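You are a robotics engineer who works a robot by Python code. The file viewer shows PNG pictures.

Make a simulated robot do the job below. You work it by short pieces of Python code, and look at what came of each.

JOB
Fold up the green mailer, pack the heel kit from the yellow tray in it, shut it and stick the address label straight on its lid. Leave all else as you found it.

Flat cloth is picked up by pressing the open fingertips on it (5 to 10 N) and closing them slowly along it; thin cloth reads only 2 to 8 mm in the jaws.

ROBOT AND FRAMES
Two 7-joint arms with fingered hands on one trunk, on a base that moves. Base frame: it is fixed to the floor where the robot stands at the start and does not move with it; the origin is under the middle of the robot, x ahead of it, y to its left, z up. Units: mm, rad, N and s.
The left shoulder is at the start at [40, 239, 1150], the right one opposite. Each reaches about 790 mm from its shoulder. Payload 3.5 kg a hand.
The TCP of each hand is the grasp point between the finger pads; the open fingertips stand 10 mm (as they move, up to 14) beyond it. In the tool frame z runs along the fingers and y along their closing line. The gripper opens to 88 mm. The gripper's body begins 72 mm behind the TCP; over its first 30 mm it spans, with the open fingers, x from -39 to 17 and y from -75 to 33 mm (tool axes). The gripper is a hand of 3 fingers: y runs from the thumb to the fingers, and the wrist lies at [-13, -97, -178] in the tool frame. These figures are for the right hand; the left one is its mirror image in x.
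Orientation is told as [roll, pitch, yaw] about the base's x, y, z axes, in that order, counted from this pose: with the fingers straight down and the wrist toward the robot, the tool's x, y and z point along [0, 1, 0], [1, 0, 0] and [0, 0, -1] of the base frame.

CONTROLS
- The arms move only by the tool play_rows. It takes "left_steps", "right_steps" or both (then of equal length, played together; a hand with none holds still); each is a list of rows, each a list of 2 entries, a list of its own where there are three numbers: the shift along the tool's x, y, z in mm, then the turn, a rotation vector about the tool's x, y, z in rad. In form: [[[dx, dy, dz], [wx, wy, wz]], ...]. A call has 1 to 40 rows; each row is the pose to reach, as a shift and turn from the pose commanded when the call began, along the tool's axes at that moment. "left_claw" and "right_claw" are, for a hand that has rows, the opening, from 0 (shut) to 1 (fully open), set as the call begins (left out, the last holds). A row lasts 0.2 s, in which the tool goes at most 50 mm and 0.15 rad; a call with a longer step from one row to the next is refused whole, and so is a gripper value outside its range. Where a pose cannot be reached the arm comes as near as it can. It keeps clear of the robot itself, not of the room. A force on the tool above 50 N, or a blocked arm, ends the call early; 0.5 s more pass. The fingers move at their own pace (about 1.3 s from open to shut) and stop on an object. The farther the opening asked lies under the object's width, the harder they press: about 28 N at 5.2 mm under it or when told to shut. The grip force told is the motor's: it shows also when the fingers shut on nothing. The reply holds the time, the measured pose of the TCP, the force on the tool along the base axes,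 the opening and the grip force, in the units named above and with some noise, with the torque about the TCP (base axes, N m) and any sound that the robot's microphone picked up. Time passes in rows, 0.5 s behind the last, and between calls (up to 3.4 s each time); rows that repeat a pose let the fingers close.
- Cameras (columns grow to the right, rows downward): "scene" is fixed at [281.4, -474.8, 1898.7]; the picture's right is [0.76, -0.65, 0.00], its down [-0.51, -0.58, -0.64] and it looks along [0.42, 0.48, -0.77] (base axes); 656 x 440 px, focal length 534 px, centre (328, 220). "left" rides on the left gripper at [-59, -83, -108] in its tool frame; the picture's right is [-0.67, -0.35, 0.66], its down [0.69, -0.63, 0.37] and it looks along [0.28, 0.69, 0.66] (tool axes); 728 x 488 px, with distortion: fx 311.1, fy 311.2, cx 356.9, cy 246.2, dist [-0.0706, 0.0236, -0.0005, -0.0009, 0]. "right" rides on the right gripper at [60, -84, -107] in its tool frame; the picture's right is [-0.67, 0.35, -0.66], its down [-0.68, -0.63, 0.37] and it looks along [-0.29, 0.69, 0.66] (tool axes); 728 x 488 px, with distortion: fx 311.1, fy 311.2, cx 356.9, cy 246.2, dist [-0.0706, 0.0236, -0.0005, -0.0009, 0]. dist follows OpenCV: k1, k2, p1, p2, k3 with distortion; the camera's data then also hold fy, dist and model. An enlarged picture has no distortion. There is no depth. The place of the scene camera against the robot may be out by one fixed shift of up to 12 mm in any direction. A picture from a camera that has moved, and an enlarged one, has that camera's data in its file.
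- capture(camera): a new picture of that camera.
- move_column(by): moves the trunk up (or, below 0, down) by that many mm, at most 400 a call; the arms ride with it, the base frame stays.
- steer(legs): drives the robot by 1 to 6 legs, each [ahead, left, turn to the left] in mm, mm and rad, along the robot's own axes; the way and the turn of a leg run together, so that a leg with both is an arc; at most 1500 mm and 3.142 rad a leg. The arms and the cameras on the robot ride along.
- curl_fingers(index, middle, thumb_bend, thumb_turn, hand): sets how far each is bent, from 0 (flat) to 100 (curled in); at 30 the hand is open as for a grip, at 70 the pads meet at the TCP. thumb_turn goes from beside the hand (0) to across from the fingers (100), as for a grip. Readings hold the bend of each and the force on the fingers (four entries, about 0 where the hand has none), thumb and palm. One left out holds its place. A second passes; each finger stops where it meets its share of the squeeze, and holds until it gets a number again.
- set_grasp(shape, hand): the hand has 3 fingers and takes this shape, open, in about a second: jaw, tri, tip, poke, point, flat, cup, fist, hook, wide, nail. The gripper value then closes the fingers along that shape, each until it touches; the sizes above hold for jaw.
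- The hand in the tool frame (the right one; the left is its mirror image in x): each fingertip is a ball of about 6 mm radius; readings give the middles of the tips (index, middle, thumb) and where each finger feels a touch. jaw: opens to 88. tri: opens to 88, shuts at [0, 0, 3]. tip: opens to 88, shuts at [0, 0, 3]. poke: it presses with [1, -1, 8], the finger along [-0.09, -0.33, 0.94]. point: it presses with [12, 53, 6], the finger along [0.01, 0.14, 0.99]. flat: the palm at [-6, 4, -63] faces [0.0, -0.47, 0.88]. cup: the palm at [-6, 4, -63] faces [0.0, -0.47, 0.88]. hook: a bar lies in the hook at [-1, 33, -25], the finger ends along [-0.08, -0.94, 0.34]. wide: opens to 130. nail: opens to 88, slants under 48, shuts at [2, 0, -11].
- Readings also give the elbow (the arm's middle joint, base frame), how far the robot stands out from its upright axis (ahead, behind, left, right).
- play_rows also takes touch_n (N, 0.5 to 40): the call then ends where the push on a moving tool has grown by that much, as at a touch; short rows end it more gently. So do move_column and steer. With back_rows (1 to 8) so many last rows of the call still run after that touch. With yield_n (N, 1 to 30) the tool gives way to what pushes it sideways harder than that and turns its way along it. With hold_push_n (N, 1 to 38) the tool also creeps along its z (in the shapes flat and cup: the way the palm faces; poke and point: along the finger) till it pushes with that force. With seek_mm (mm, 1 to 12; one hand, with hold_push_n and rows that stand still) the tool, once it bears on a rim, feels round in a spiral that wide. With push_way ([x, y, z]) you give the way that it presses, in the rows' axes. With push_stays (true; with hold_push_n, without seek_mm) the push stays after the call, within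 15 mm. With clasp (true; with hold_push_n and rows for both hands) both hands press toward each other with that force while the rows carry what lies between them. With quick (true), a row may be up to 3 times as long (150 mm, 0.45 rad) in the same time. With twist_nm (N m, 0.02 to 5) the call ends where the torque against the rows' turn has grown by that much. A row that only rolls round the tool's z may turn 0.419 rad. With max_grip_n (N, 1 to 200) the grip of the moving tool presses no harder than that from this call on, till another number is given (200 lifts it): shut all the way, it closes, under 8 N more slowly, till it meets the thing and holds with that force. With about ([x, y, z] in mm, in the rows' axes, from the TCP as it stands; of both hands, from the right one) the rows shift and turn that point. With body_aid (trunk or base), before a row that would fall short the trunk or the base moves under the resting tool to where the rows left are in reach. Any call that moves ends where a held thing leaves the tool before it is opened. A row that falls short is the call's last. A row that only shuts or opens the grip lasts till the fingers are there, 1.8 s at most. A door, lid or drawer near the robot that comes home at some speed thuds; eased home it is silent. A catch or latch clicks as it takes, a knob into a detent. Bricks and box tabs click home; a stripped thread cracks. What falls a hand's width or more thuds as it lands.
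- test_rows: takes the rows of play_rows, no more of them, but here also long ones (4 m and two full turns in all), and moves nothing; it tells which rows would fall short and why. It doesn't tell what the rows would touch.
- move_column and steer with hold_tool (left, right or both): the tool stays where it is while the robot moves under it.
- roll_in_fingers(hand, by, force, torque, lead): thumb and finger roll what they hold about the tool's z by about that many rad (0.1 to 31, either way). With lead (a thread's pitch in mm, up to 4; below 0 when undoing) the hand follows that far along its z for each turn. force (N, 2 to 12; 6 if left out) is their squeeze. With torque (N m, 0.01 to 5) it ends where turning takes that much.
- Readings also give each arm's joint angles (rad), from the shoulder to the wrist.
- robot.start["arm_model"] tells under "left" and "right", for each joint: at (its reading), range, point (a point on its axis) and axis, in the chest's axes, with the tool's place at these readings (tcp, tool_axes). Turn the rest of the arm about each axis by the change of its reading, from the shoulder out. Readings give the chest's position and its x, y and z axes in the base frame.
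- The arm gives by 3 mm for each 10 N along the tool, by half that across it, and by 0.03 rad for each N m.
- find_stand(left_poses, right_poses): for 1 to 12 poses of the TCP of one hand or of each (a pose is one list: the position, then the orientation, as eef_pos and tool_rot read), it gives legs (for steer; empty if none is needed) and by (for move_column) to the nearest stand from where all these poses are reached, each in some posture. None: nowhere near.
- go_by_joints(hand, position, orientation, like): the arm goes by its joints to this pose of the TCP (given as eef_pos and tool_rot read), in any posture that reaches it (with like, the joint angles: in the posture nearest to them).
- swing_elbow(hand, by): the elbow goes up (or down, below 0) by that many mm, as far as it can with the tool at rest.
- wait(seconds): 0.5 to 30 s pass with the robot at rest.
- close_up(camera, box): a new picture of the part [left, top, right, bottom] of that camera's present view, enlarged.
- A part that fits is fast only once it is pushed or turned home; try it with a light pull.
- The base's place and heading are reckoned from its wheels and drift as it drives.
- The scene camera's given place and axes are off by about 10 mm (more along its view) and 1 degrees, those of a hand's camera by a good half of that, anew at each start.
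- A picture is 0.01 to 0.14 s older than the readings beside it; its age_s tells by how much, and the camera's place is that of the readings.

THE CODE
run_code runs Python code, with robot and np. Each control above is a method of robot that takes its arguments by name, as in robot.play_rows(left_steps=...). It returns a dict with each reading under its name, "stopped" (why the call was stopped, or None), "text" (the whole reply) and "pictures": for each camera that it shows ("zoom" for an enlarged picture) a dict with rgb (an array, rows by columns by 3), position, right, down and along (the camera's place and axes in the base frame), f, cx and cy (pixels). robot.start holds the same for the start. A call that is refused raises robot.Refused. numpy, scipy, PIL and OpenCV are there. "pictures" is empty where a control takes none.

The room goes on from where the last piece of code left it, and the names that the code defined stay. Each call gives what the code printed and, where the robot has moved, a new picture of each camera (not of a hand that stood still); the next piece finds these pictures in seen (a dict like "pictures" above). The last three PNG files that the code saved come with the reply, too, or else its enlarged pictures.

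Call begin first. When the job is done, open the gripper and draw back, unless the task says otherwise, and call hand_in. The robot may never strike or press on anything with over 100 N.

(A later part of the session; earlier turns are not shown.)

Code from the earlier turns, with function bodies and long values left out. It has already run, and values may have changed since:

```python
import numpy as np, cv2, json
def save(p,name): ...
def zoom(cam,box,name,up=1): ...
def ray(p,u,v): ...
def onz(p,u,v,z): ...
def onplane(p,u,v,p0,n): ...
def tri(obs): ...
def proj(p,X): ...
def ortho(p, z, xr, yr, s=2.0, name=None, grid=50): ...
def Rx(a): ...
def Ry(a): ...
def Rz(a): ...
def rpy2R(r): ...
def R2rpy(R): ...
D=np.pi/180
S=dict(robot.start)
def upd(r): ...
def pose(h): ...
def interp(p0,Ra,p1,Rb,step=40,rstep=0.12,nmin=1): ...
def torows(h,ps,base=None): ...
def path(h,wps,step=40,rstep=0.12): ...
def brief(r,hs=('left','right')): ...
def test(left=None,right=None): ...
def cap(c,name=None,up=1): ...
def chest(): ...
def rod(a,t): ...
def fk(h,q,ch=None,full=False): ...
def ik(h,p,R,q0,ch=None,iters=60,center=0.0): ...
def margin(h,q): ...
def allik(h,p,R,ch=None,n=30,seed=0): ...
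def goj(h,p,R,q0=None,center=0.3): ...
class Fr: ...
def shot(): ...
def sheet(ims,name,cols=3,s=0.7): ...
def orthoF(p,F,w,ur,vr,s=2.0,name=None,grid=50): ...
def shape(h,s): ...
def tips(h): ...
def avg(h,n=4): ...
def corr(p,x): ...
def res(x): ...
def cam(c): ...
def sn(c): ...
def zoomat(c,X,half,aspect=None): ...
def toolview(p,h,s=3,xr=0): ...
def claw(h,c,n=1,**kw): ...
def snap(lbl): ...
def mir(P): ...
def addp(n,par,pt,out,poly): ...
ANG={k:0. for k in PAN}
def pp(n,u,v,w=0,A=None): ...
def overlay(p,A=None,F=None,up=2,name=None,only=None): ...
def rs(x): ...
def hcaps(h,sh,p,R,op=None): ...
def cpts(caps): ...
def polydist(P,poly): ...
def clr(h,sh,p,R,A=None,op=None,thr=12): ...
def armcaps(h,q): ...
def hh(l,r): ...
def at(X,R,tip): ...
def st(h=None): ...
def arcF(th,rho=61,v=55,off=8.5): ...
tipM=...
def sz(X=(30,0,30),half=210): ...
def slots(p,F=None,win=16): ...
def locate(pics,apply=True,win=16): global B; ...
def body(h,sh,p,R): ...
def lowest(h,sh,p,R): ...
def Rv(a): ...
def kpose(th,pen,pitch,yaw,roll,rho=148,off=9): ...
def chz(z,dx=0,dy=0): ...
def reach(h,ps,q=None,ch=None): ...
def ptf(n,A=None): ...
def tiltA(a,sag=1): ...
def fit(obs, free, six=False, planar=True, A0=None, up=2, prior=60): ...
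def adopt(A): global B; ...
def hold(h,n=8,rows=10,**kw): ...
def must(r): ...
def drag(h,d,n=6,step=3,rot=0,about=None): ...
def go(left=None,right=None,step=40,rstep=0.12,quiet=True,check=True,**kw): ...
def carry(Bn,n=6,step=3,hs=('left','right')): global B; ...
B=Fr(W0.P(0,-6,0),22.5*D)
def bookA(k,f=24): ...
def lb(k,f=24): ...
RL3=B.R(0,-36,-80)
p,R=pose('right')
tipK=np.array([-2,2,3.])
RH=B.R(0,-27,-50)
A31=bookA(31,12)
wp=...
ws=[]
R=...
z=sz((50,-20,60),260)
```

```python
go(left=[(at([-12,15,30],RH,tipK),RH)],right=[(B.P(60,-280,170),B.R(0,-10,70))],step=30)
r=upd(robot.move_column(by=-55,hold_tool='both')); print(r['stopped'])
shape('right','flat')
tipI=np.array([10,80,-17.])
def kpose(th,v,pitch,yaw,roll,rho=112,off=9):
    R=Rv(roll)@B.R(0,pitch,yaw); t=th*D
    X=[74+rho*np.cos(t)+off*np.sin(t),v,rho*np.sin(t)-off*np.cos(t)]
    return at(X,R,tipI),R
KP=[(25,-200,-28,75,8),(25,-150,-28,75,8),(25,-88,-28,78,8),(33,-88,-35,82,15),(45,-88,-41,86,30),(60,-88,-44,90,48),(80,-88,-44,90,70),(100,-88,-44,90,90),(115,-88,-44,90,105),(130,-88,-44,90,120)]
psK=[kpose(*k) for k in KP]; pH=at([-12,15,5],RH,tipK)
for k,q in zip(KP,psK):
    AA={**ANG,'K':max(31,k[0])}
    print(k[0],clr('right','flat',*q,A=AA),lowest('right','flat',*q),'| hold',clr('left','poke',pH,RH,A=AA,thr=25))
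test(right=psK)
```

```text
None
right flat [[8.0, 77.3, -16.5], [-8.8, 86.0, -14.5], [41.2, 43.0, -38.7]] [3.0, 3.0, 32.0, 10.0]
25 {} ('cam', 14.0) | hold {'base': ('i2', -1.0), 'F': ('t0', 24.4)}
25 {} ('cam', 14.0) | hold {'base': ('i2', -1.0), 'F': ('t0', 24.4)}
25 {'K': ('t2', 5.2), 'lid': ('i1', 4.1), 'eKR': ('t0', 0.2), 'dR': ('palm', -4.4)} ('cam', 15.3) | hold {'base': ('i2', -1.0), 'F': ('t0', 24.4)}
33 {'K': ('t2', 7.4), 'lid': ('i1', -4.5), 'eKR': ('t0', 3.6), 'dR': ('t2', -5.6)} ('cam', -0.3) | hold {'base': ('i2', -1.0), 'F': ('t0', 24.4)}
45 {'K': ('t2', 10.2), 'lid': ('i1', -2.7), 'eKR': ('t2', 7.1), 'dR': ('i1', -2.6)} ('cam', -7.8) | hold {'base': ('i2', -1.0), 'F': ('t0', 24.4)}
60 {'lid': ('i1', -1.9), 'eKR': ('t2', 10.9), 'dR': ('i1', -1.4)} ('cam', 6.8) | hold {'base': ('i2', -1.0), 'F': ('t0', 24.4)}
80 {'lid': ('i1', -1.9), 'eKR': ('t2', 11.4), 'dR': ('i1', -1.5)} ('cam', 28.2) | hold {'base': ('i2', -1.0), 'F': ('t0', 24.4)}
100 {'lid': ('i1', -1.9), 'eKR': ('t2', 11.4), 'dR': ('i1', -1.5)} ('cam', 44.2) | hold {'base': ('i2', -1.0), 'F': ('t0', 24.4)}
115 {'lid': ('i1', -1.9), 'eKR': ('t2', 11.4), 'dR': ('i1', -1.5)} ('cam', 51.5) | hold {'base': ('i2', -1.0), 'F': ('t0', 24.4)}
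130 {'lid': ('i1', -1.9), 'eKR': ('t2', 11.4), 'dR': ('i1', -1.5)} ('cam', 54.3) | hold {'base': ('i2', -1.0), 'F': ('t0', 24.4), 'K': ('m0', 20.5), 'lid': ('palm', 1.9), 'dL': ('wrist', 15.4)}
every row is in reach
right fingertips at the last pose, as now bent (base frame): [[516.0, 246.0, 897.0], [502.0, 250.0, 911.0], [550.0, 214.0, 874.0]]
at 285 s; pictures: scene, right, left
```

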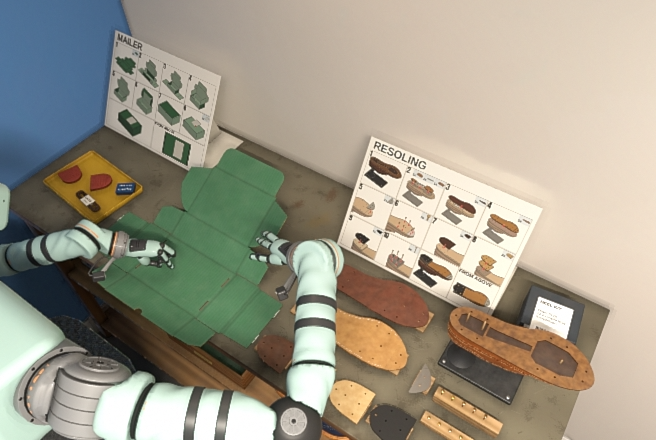

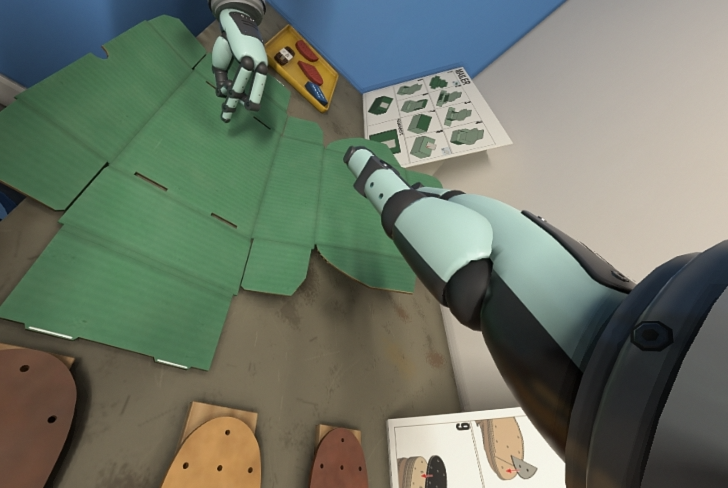

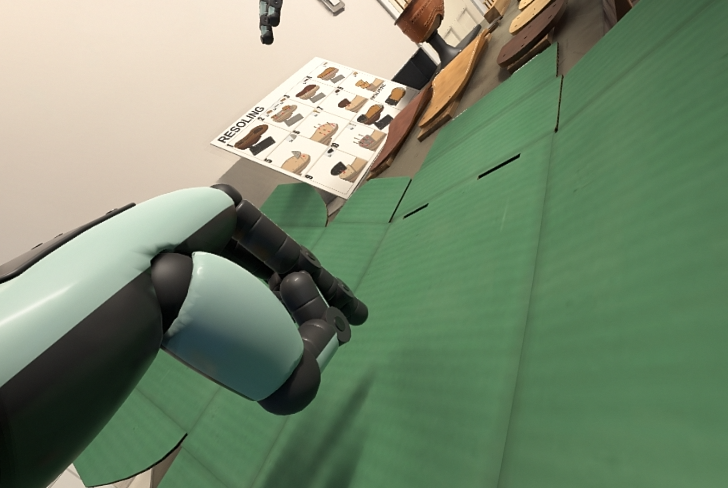

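```python
KP=[(24,-200,-31,76,5,140),(24,-150,-31,76,5,140),(24,-90,-31,78,5,140),(33,-88,-35,80,12,140),(45,-88,-40,85,25,140),(60,-88,-43,90,42,135),(80,-88,-45,90,66,118),(100,-88,-45,90,88,105),(115,-88,-45,90,103,103),(130,-88,-45,90,118,103)]
psK=[kpose(*k) for k in KP]
for k,q in zip(KP,psK):
    AA={**ANG,'K':max(31,k[0])}
    print(k[0],clr('right','flat',*q,A=AA),lowest('right','flat',*q))
test(right=psK)
```

```text
24 {} ('cam', 19.0)
24 {} ('cam', 19.0)
24 {'lid': ('i1', 10.6), 'dR': ('palm', 2.9)} ('cam', 19.6)
33 {'lid': ('i1', -4.7), 'dR': ('palm', -8.3)} ('cam', 17.3)
45 {'lid': ('i1', -2.9), 'dR': ('i1', -3.0)} ('cam', 16.9)
60 {'lid': ('i1', -2.0), 'dR': ('i1', -1.6)} ('cam', 29.6)
80 {'lid': ('i1', -1.6), 'dR': ('i1', -1.0)} ('cam', 31.0)
100 {'K': ('t2', 11.1), 'lid': ('i1', -1.7), 'eKR': ('t2', 5.8), 'dR': ('i1', -1.1)} ('cam', 35.5)
115 {'K': ('t2', 10.6), 'lid': ('i1', -1.7), 'eKR': ('t2', 4.6), 'dR': ('i1', -1.1)} ('cam', 42.1)
130 {'K': ('t2', 10.6), 'lid': ('i1', -1.7), 'eKR': ('t2', 4.6), 'dR': ('i1', -1.1)} ('cam', 46.6)
right hand would fall short: row 1, 2, 3 (row 1: the arm is stretched; short by 17.0 mm and 0.035 rad; another posture of the arm reaches the last pose; with body_aid the robot looks for a place from which the rows are in reach)
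right fingertips at the last pose, as now bent (base frame): [[522.0, 248.0, 890.0], [508.0, 252.0, 905.0], [555.0, 216.0, 867.0]]
at 285 s; pictures: scene
```

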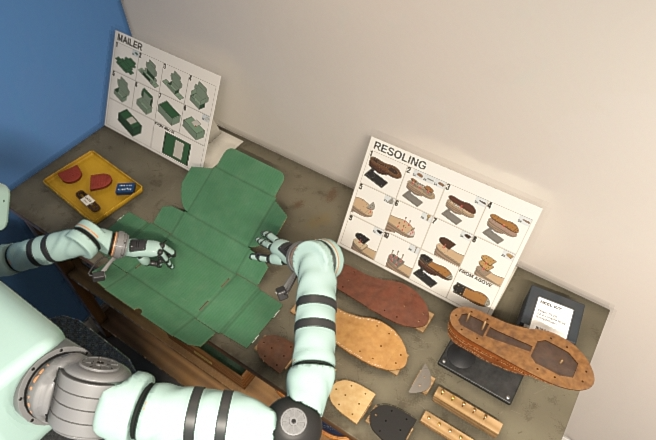

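```python
r=upd(robot.move_column(by=-25,hold_tool='both')); print(r['stopped'])
KP[:4]=[(24,-205,-31,70,5,137),(24,-150,-31,72,5,137),(24,-92,-31,75,5,137),(33,-88,-35,79,12,137)]
psK=[kpose(*k) for k in KP]
test(right=psK)
go(left=[(at([-12,15,9],RH,tipK),RH)],step=8)
hold('left',14,10)
go(right=[(psK[0][0]+[0,0,50],psK[0][1])]+psK[:2],step=20)
go(right=psK[2:3],step=6,quiet=False)
z=sz((50,-20,60),260); overlay(z,name='o2.png');
```

```text
None
every row is in reach
right fingertips at the last pose, as now bent (base frame): [[520.0, 247.0, 887.0], [507.0, 252.0, 902.0], [550.0, 217.0, 871.0]]
left B: [-12.4  20.6   4.7] rpy [ -0.3 -27.3 -49.4] tips [[-11.4, 16.9, 3.0], [-20.7, 41.0, 38.8], [-27.9, 31.8, 34.1]] F [-2.4  2.4 13.6] ff [12.7, 0.1, 0.1, 0.0, 0.0, 0.0]
right B: [ 202.6 -151.5   -8.2] rpy [ -5.8 -32.2  78.4] tips [[202.4, -91.2, 50.7], [222.3, -88.1, 53.4], [169.1, -123.4, 47.4]] F [ 0.5 -0.5  0. ] ff [0.0, 0.0, 0.0, 0.1, 0.0, 0.0]
at 296 s; pictures: scene, right, left, o2.png
```

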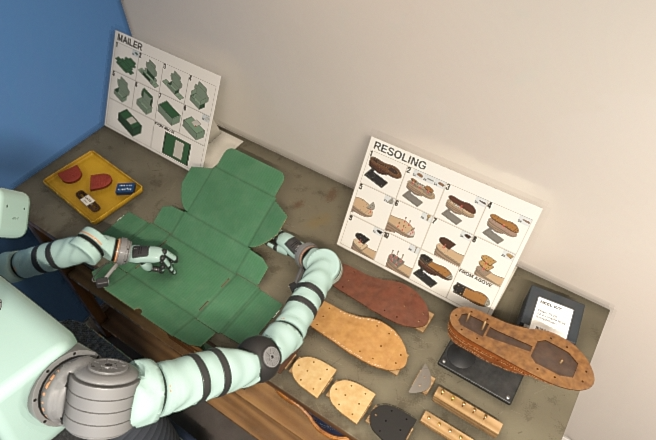

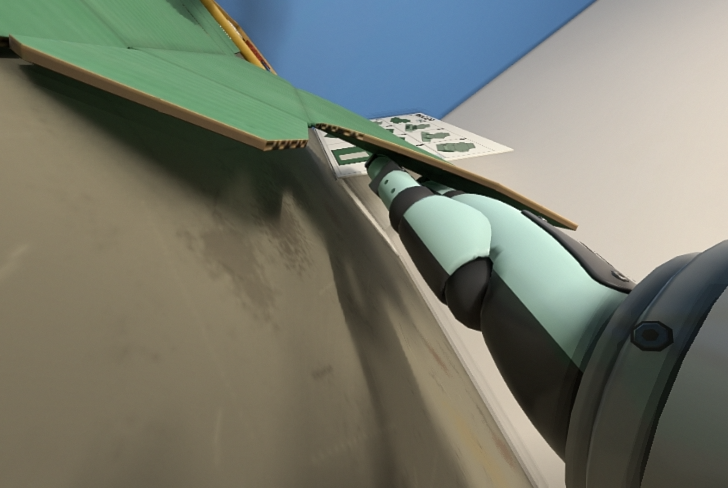

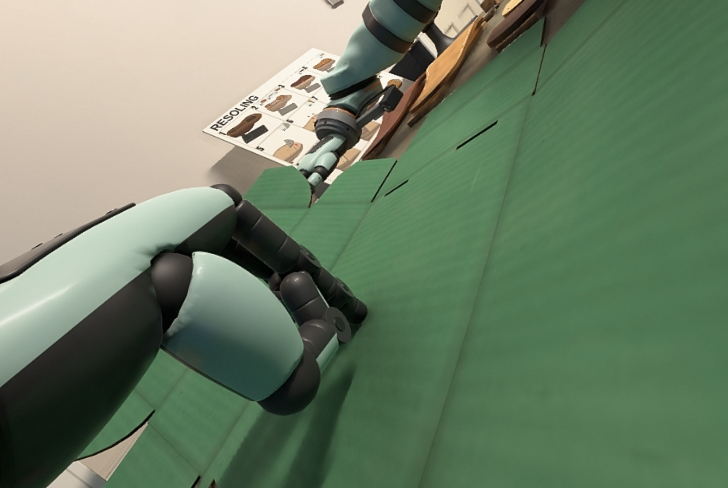

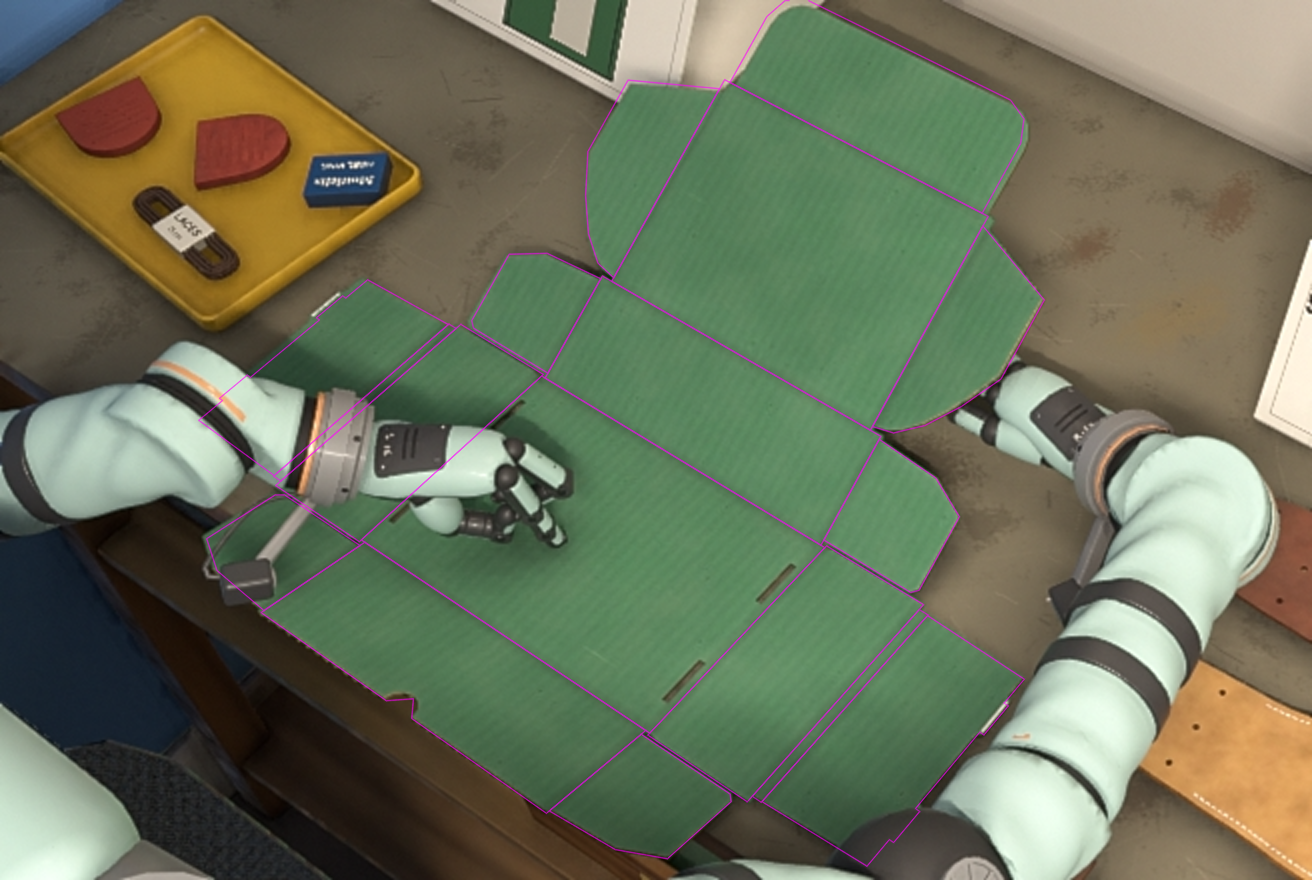

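```python
for i in range(3,8):
    go(right=psK[i:i+1],step=7,rstep=0.06); print(KP[i][0],S['right_finger forces'],np.array(S['right_force'])@B.Q,B.inv(tips('left')[0]))
z=sz((30,-20,110),260); overlay(z,{**ANG,'K':97,'lid':8},name='o2.png');
```

```text
33 [0.1, 0.1, 0.1, 0.1, 0.8, 0.1] [ 2.   0.2 -1.3] [-12.7  18.5   3.6]
45 [1.1, 0.1, 0.1, 0.2, 0.0, 0.1] [ 0.7 -0.1 -1.4] [-13.2  19.3   3. ]
60 [1.6, 0.0, 0.0, 0.0, 0.1, 0.0] [1.6 0.6 0.2] [-13.8  18.9   3. ]
80 [1.9, 0.1, 0.1, 0.0, 0.0, 0.1] [ 2.1  0.4 -1. ] [-14.   19.5   3.8]
100 [0.0, 1.7, 0.0, 0.0, 0.1, 0.0] [1.1 0.5 0.2] [-13.   18.7   2.9]
at 305 s; pictures: scene, right, o2.png
```

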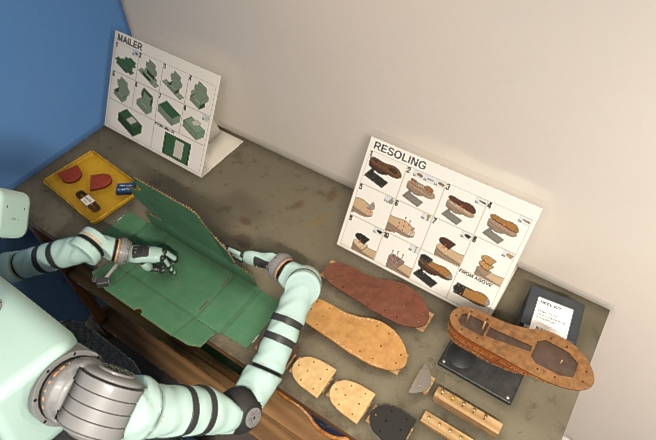

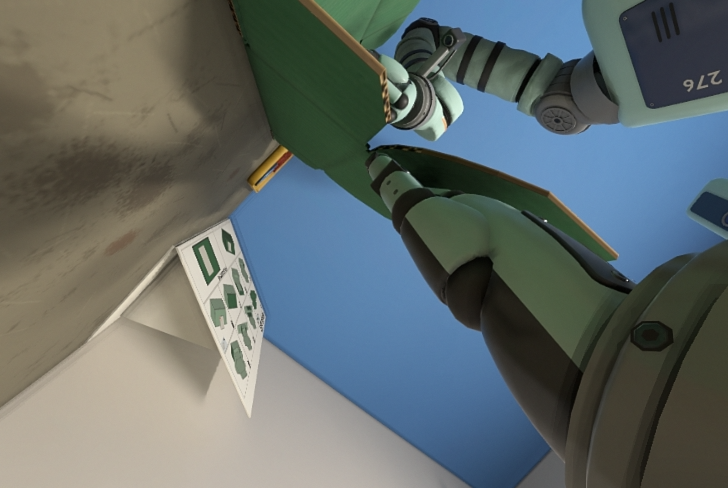

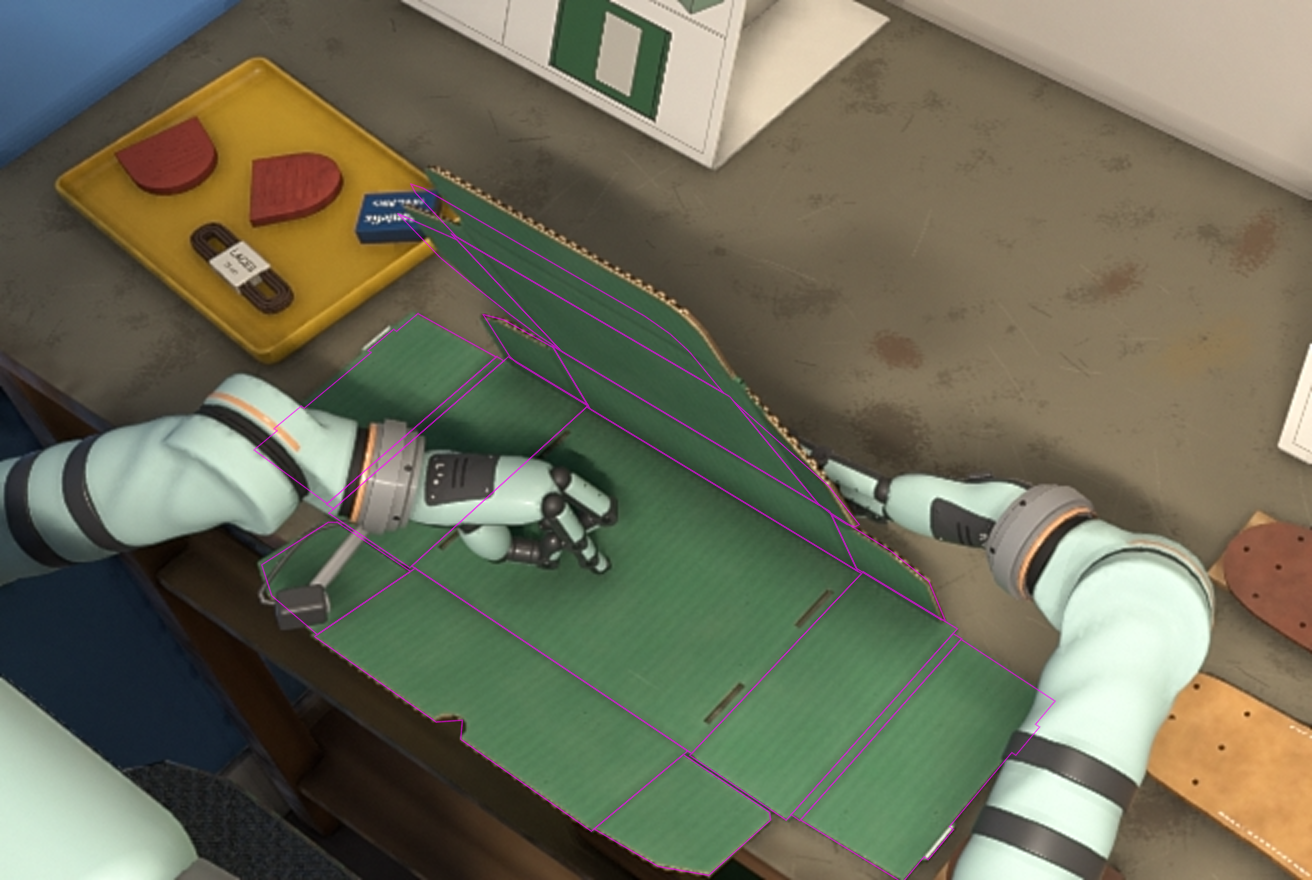

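```python
def kp(th): return kpose(th,-88,-45,90,th-12,103 if th>=100 else 103+(100-th)*0.7)
for th in(106,112,104,98,93,88,84,80,76):
    go(right=[kp(th)],step=7,rstep=0.06); print(th,S['right_finger forces'])
z=sz((30,-20,110),260); overlay(z,{**ANG,'K':88,'lid':0},name='o2.png'); overlay(cam('right'),{**ANG,'K':88,'lid':0},name='o1.png',up=1.5);
```

```text
106 [0.0, 1.6, 0.0, 0.0, 0.1, 0.1]
112 [0.0, 1.4, 0.0, 0.1, 0.0, 0.0]
104 [0.1, 1.0, 0.0, 0.0, 0.1, 0.1]
98 [0.1, 0.7, 0.0, 0.0, 0.1, 0.0]
93 [0.1, 0.5, 0.0, 0.0, 0.1, 0.0]
88 [0.9, 0.0, 0.0, 0.1, 0.1, 0.0]
84 [0.4, 0.0, 0.1, 0.1, 0.0, 0.1]
80 [0.2, 0.1, 0.1, 0.0, 0.1, 0.0]
76 [0.1, 0.0, 0.0, 0.0, 0.1, 0.1]
at 314 s; pictures: scene, right, o2.png, o1.png
```

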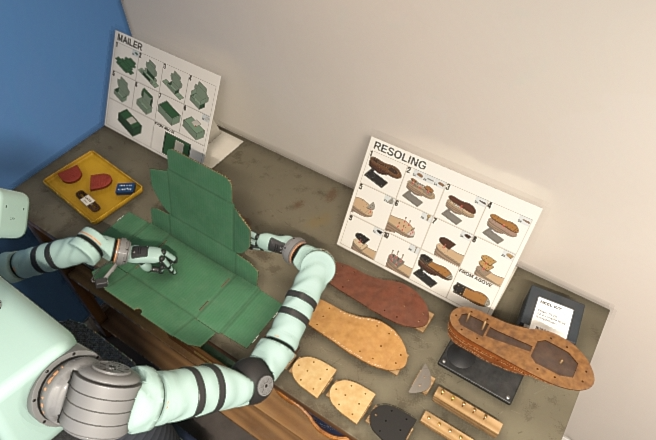

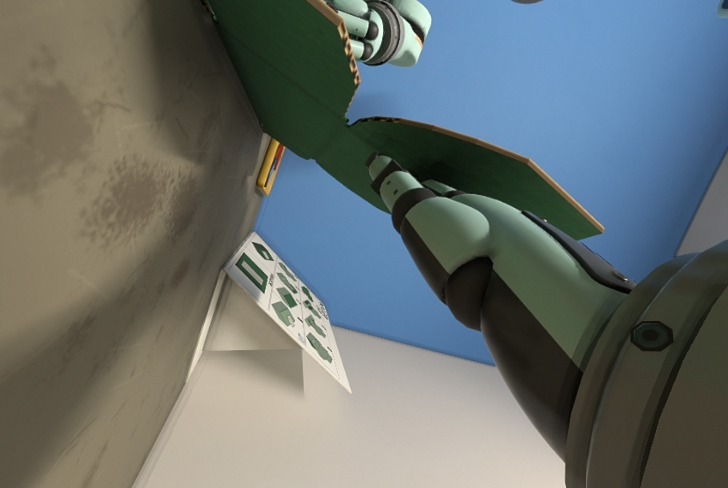

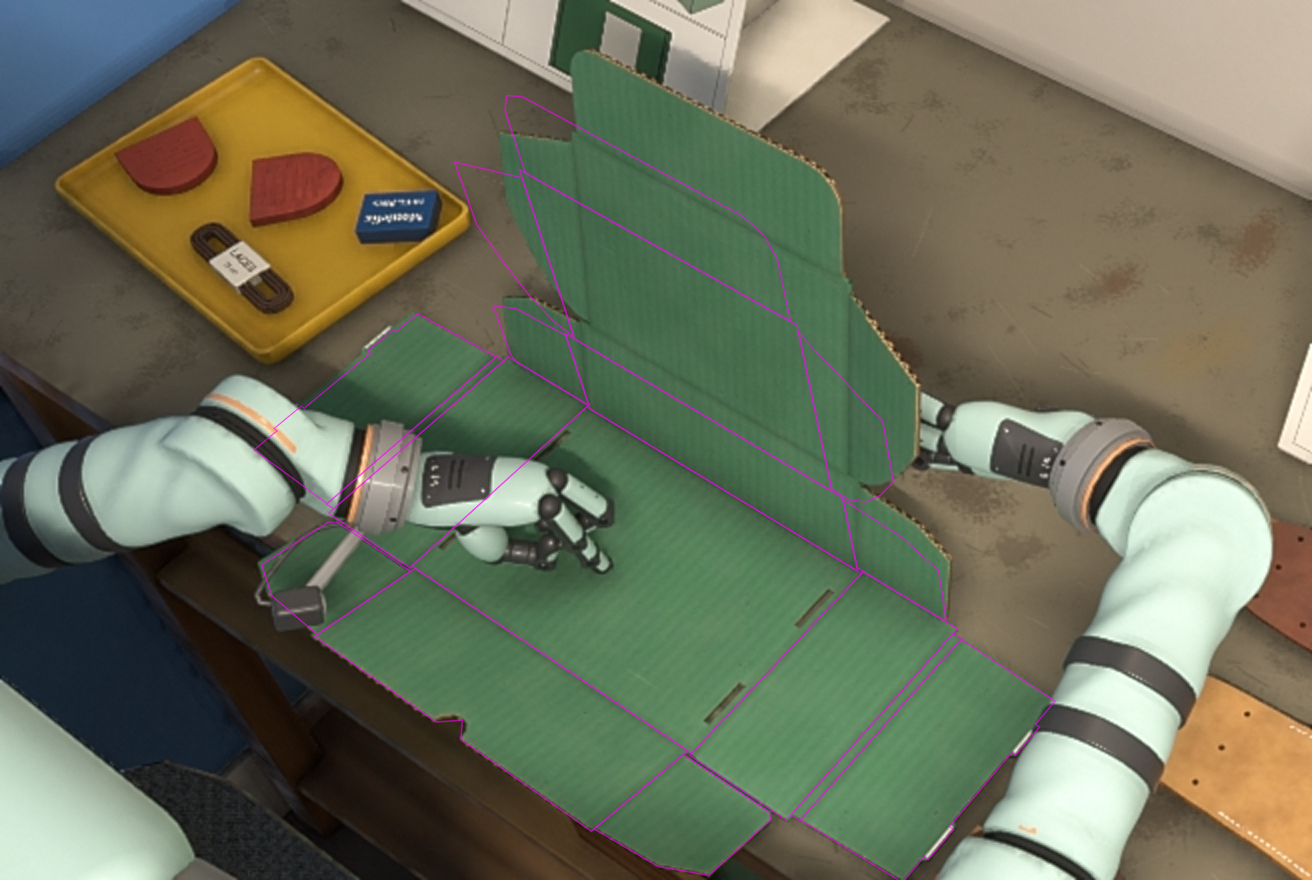

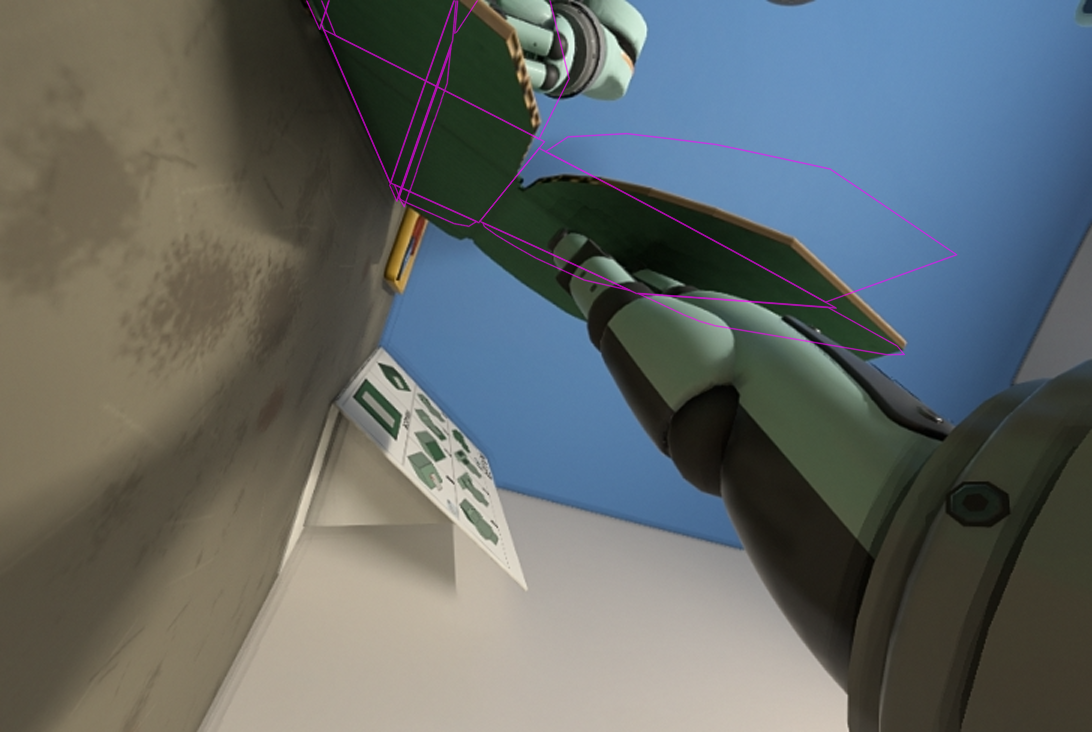

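```python
go(right=[kp(t) for t in(90,100,110,118)],step=8,rstep=0.07); print(S['right_finger forces'],S['left_finger forces'])
go(right=[kp(124)],step=7,rstep=0.06); print(S['right_finger forces'],S['left_finger forces'])
go(right=[kp(t) for t in(115,105,95,88,82)],step=8,rstep=0.07); print(S['right_finger forces'])
z=sz((30,-20,110),260); overlay(z,{**ANG,'K':90,'lid':0},name='o2.png'); overlay(cam('right'),{**ANG,'K':90,'lid':0},name='o1.png',up=1.5);
```

```text
[1.4, 0.0, 0.0, 0.0, 0.0, 0.0] [13.6, 0.0, 0.1, 0.1, 0.0, 0.0]
[1.5, 0.0, 0.1, 0.0, 0.0, 0.1] [13.6, 0.0, 0.0, 0.1, 0.0, 0.0]
[0.0, 0.1, 0.0, 0.0, 0.1, 0.0]
at 321 s; pictures: scene, right, o2.png, o1.png
```

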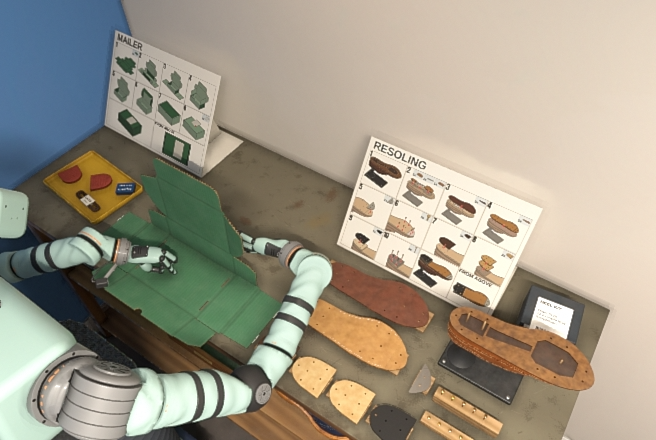

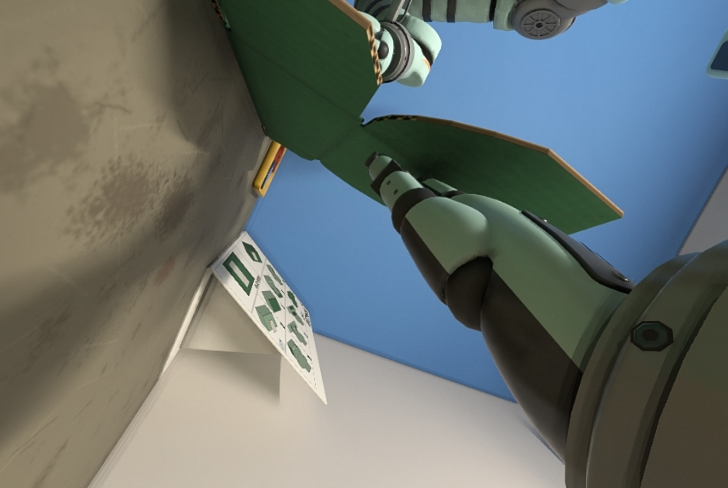

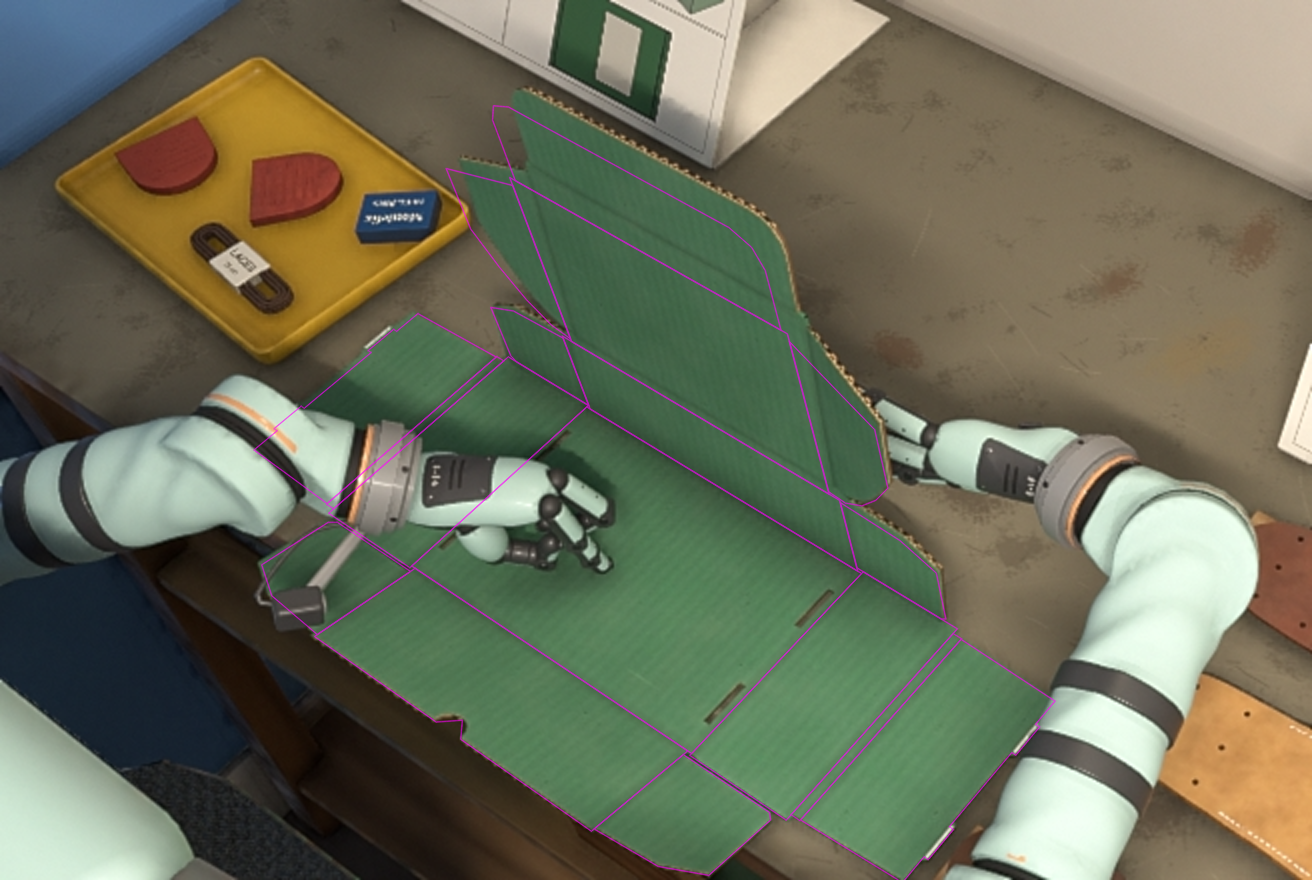

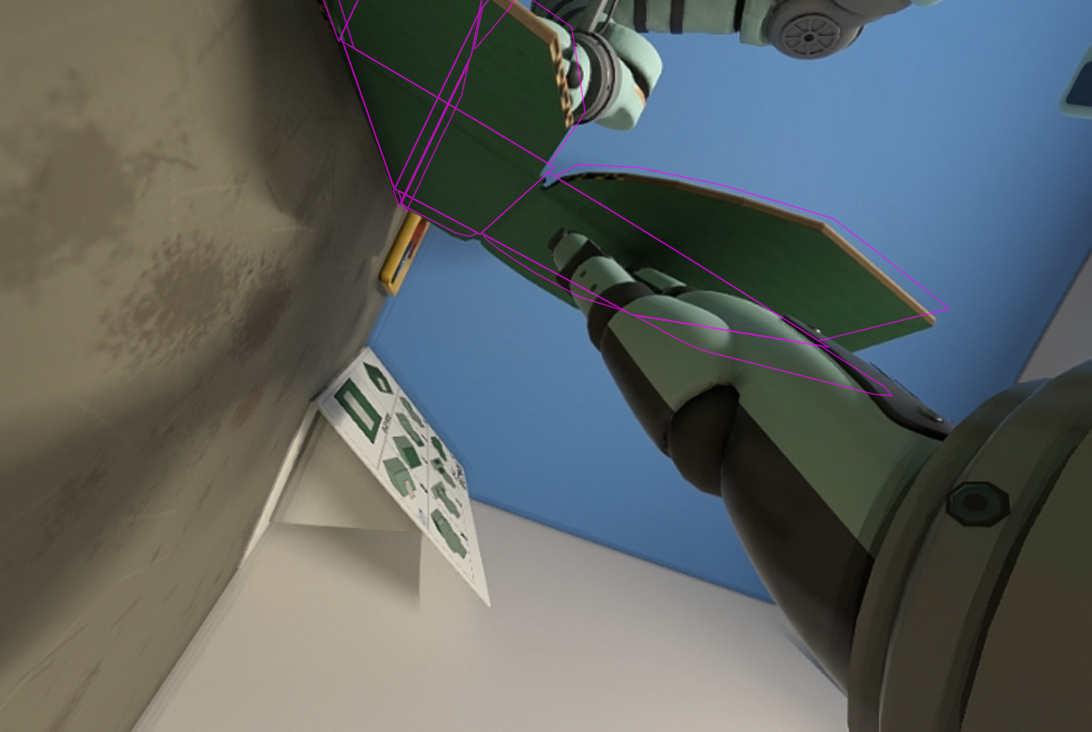

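```python
go(right=[kp(t) for t in(90,100,110,120,127)],step=8,rstep=0.07); print(S['right_finger forces'],S['left_finger forces'])
go(right=[kp(t) for t in(115,105,95,88,82)],step=8,rstep=0.07)
p,R=pose('right'); go(right=[(p+B.Q@[0,-105,0],R)],step=20)
z=sz((30,-20,110),260); overlay(z,{**ANG,'K':90,'lid':0},name='o2.png'); overlay(cam('right'),{**ANG,'K':90,'lid':0},name='o1.png',up=1.5);
```

```text
[1.9, 0.0, 0.0, 0.0, 0.0, 0.1] [13.5, 0.0, 0.0, 0.0, 0.0, 0.1]
at 330 s; pictures: scene, right, o2.png, o1.png
```

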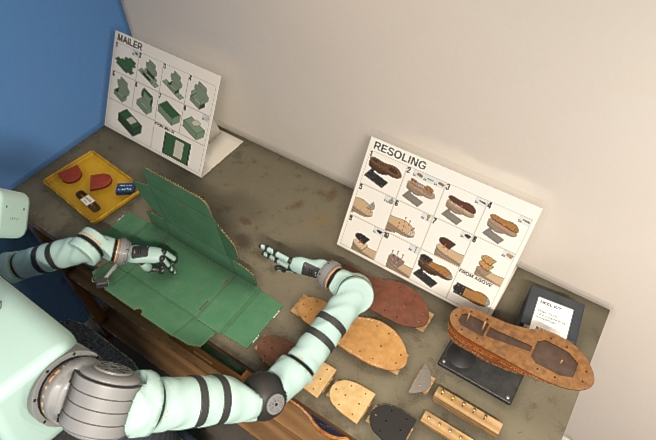

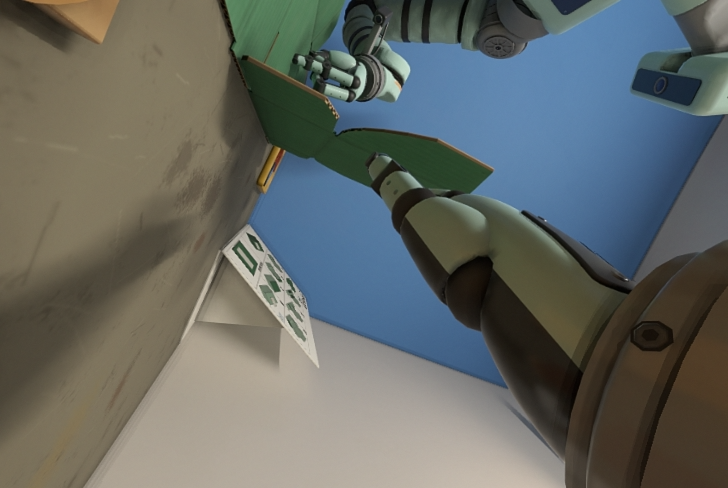

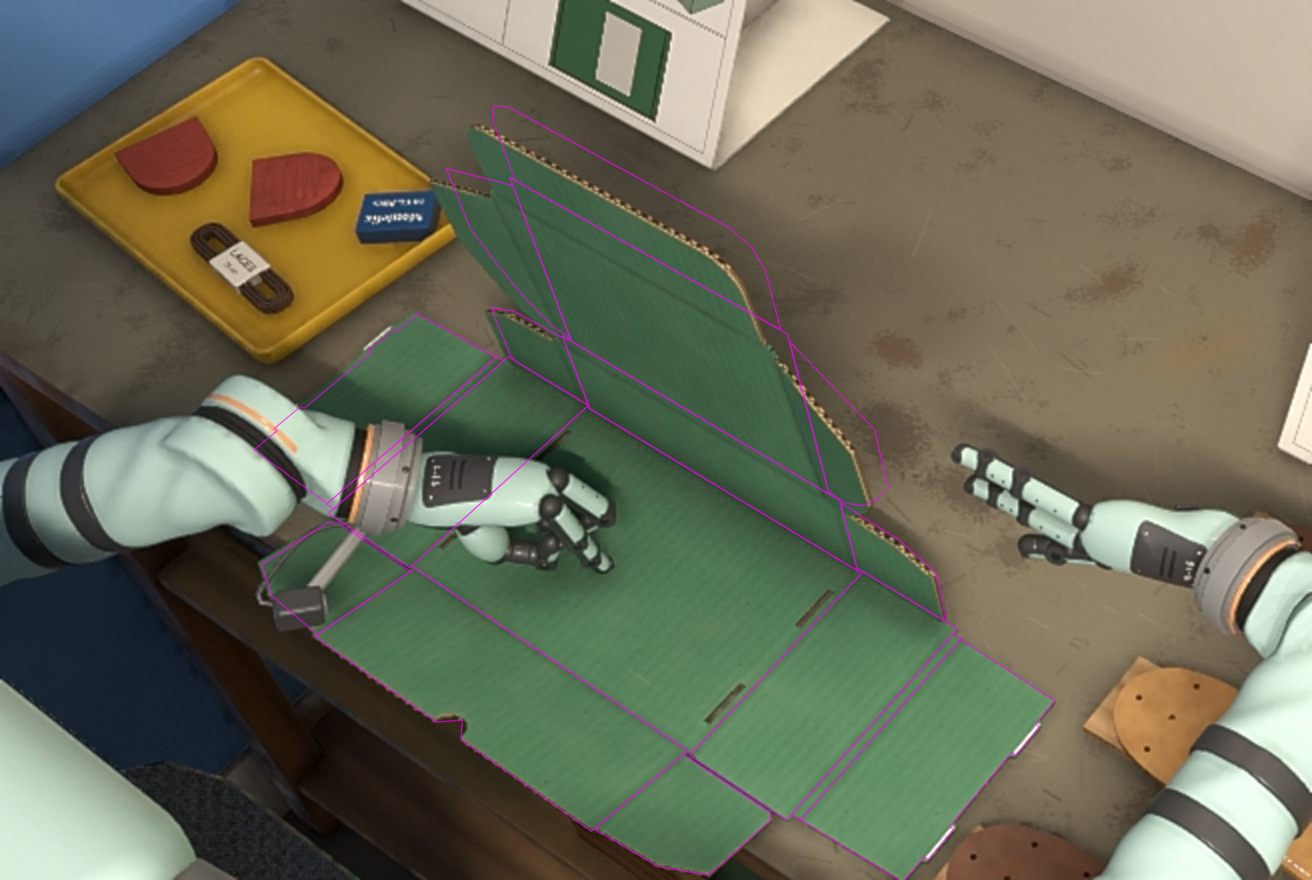

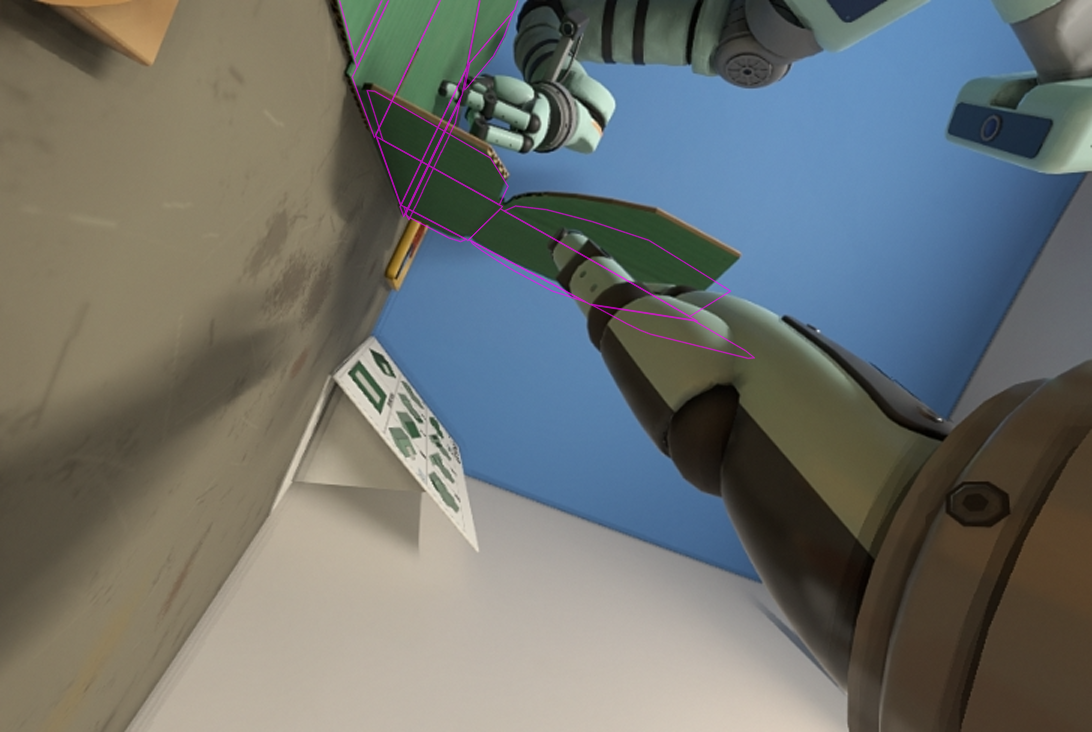

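```python
ANG['K']=93.5; ANG['lid']=0; ANG['dR']=10
def tipP_(h): return np.array([11 if h=='right' else -11,54,-1.])
def earpose(name,th,R,h,rho=54,w=28,off=8.5):
    sg=1 if name[-1]=='L' else -1; su=1 if name[1]=='K' else -1
    A={**ANG,name:th,'K':90,'F':90}
    X=pp(name,su*(74+w),sg*(112.5+rho),-off,A=A)
    return at(X,R,tipP_(h)),R
Re=B.R(0,0,80)
ths=[-12,0,20,40,60,80,100,115,128]
for th in ths:
    q=earpose('eKR',th,Re,'right'); print(th,clr('right','point',*q,A={**ANG,'eKR':max(th,0)}),hh(hcaps('right','point',*q),hcaps('left','poke',*pose('left'))))
q0=earpose('eKR',-12,Re,'right')
wp=[(B.P(95,-270,110),B.R(0,-10,85)),(q0[0]+B.Q@[0,-35,25],Re),q0]
test(right=wp+[earpose('eKR',th,Re,'right') for th in ths])
for q in path('right',wp,40,0.2): print(clr('right','point',*q),lowest('right','point',*q),end='; ')
```

```text
-12 {'eKR': ('t2', 6.5)} ('i1', 'm0', 188.6)
0 {'eKR': ('i2', 1.7)} ('i1', 'm0', 186.5)
20 {'eKR': ('i2', 1.6)} ('i1', 'm0', 179.1)
40 {'eKR': ('i2', 1.3)} ('i1', 'm0', 167.5)
60 {'eKR': ('i1', 0.9)} ('i1', 'm0', 152.1)
80 {'eKR': ('i1', -0.2)} ('i1', 'i0', 134.2)
100 {'eKR': ('i1', -1.4)} ('i1', 'm0', 115.2)
115 {'eKR': ('i1', -2.3)} ('i1', 'm0', 101.7)
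128 {'eKR': ('i1', -3.0), 'dR': ('flange', 6.6)} ('i1', 'm0', 91.5)
every row is in reach
right fingertips at the last pose, as now bent (base frame): [[532.0, 278.0, 848.0], [549.0, 289.0, 844.0], [510.0, 246.0, 872.0]]
{} ('cam', 50.2); {} ('cam', 72.0); {} ('cam', 95.1); {} ('i2', 115.2); {} ('i2', 116.8); {} ('i2', 117.3); {} ('i2', 116.7); {} ('i2', 83.0); {} ('i2', 49.3); {} ('i2', 36.8); {'eKR': ('t2', 6.5)} ('i2', 24.3);
at 330 s; pictures: scene
```

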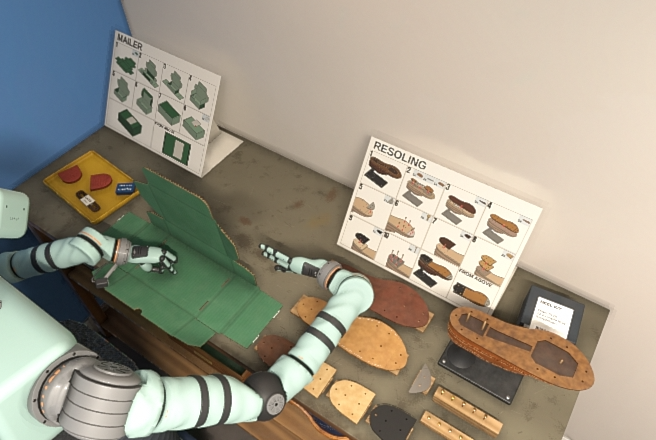

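```python
go(right=wp[:1],step=30)
shape('right','point')
def eyaw(th,sg): return B.R(0,0,-sg*(88-0.2*max(th,0)))
q0=earpose('eKR',-12,eyaw(0,-1),'right')
go(right=[(q0[0]+B.Q@[0,-35,25],q0[1]),q0],step=25)
for grp in([0,10,20],[35,50],[65,80],[95,110,122]):
    go(right=[earpose('eKR',th,eyaw(th,-1),'right') for th in grp],step=6); print(grp[-1],S['right_finger forces'],np.array(S['right_force'])@B.Q)
go(right=[earpose('eKR',th,eyaw(th,-1),'right') for th in(105,90,75,60)],step=8)
z=sz((30,-60,60),160); overlay(z,{**ANG,'eKR':90},name='o2.png'); overlay(cam('right'),{**ANG,'eKR':90},name='o1.png',up=1.5);
```

```text
right point [[11.4, 52.8, 1.3], [-7.7, -6.8, -45.5], [16.2, 28.9, -23.9]] [27.0, 98.0, 100.0, 64.0]
20 [0.9, 0.0, 0.0, 0.0, 0.0, 0.0] [ 1.  -0.2 -0.5]
50 [1.1, 0.1, 0.0, 0.1, 0.0, 0.1] [ 1.3 -1.3  0.1]
80 [1.1, 0.0, 0.0, 0.0, 0.0, 0.0] [ 0.3 -0.9 -0.1]
122 [0.9, 0.1, 0.1, 0.0, 0.0, 0.0] [-0.7 -0.9 -0.3]
at 346 s; pictures: scene, right, o2.png, o1.png
```

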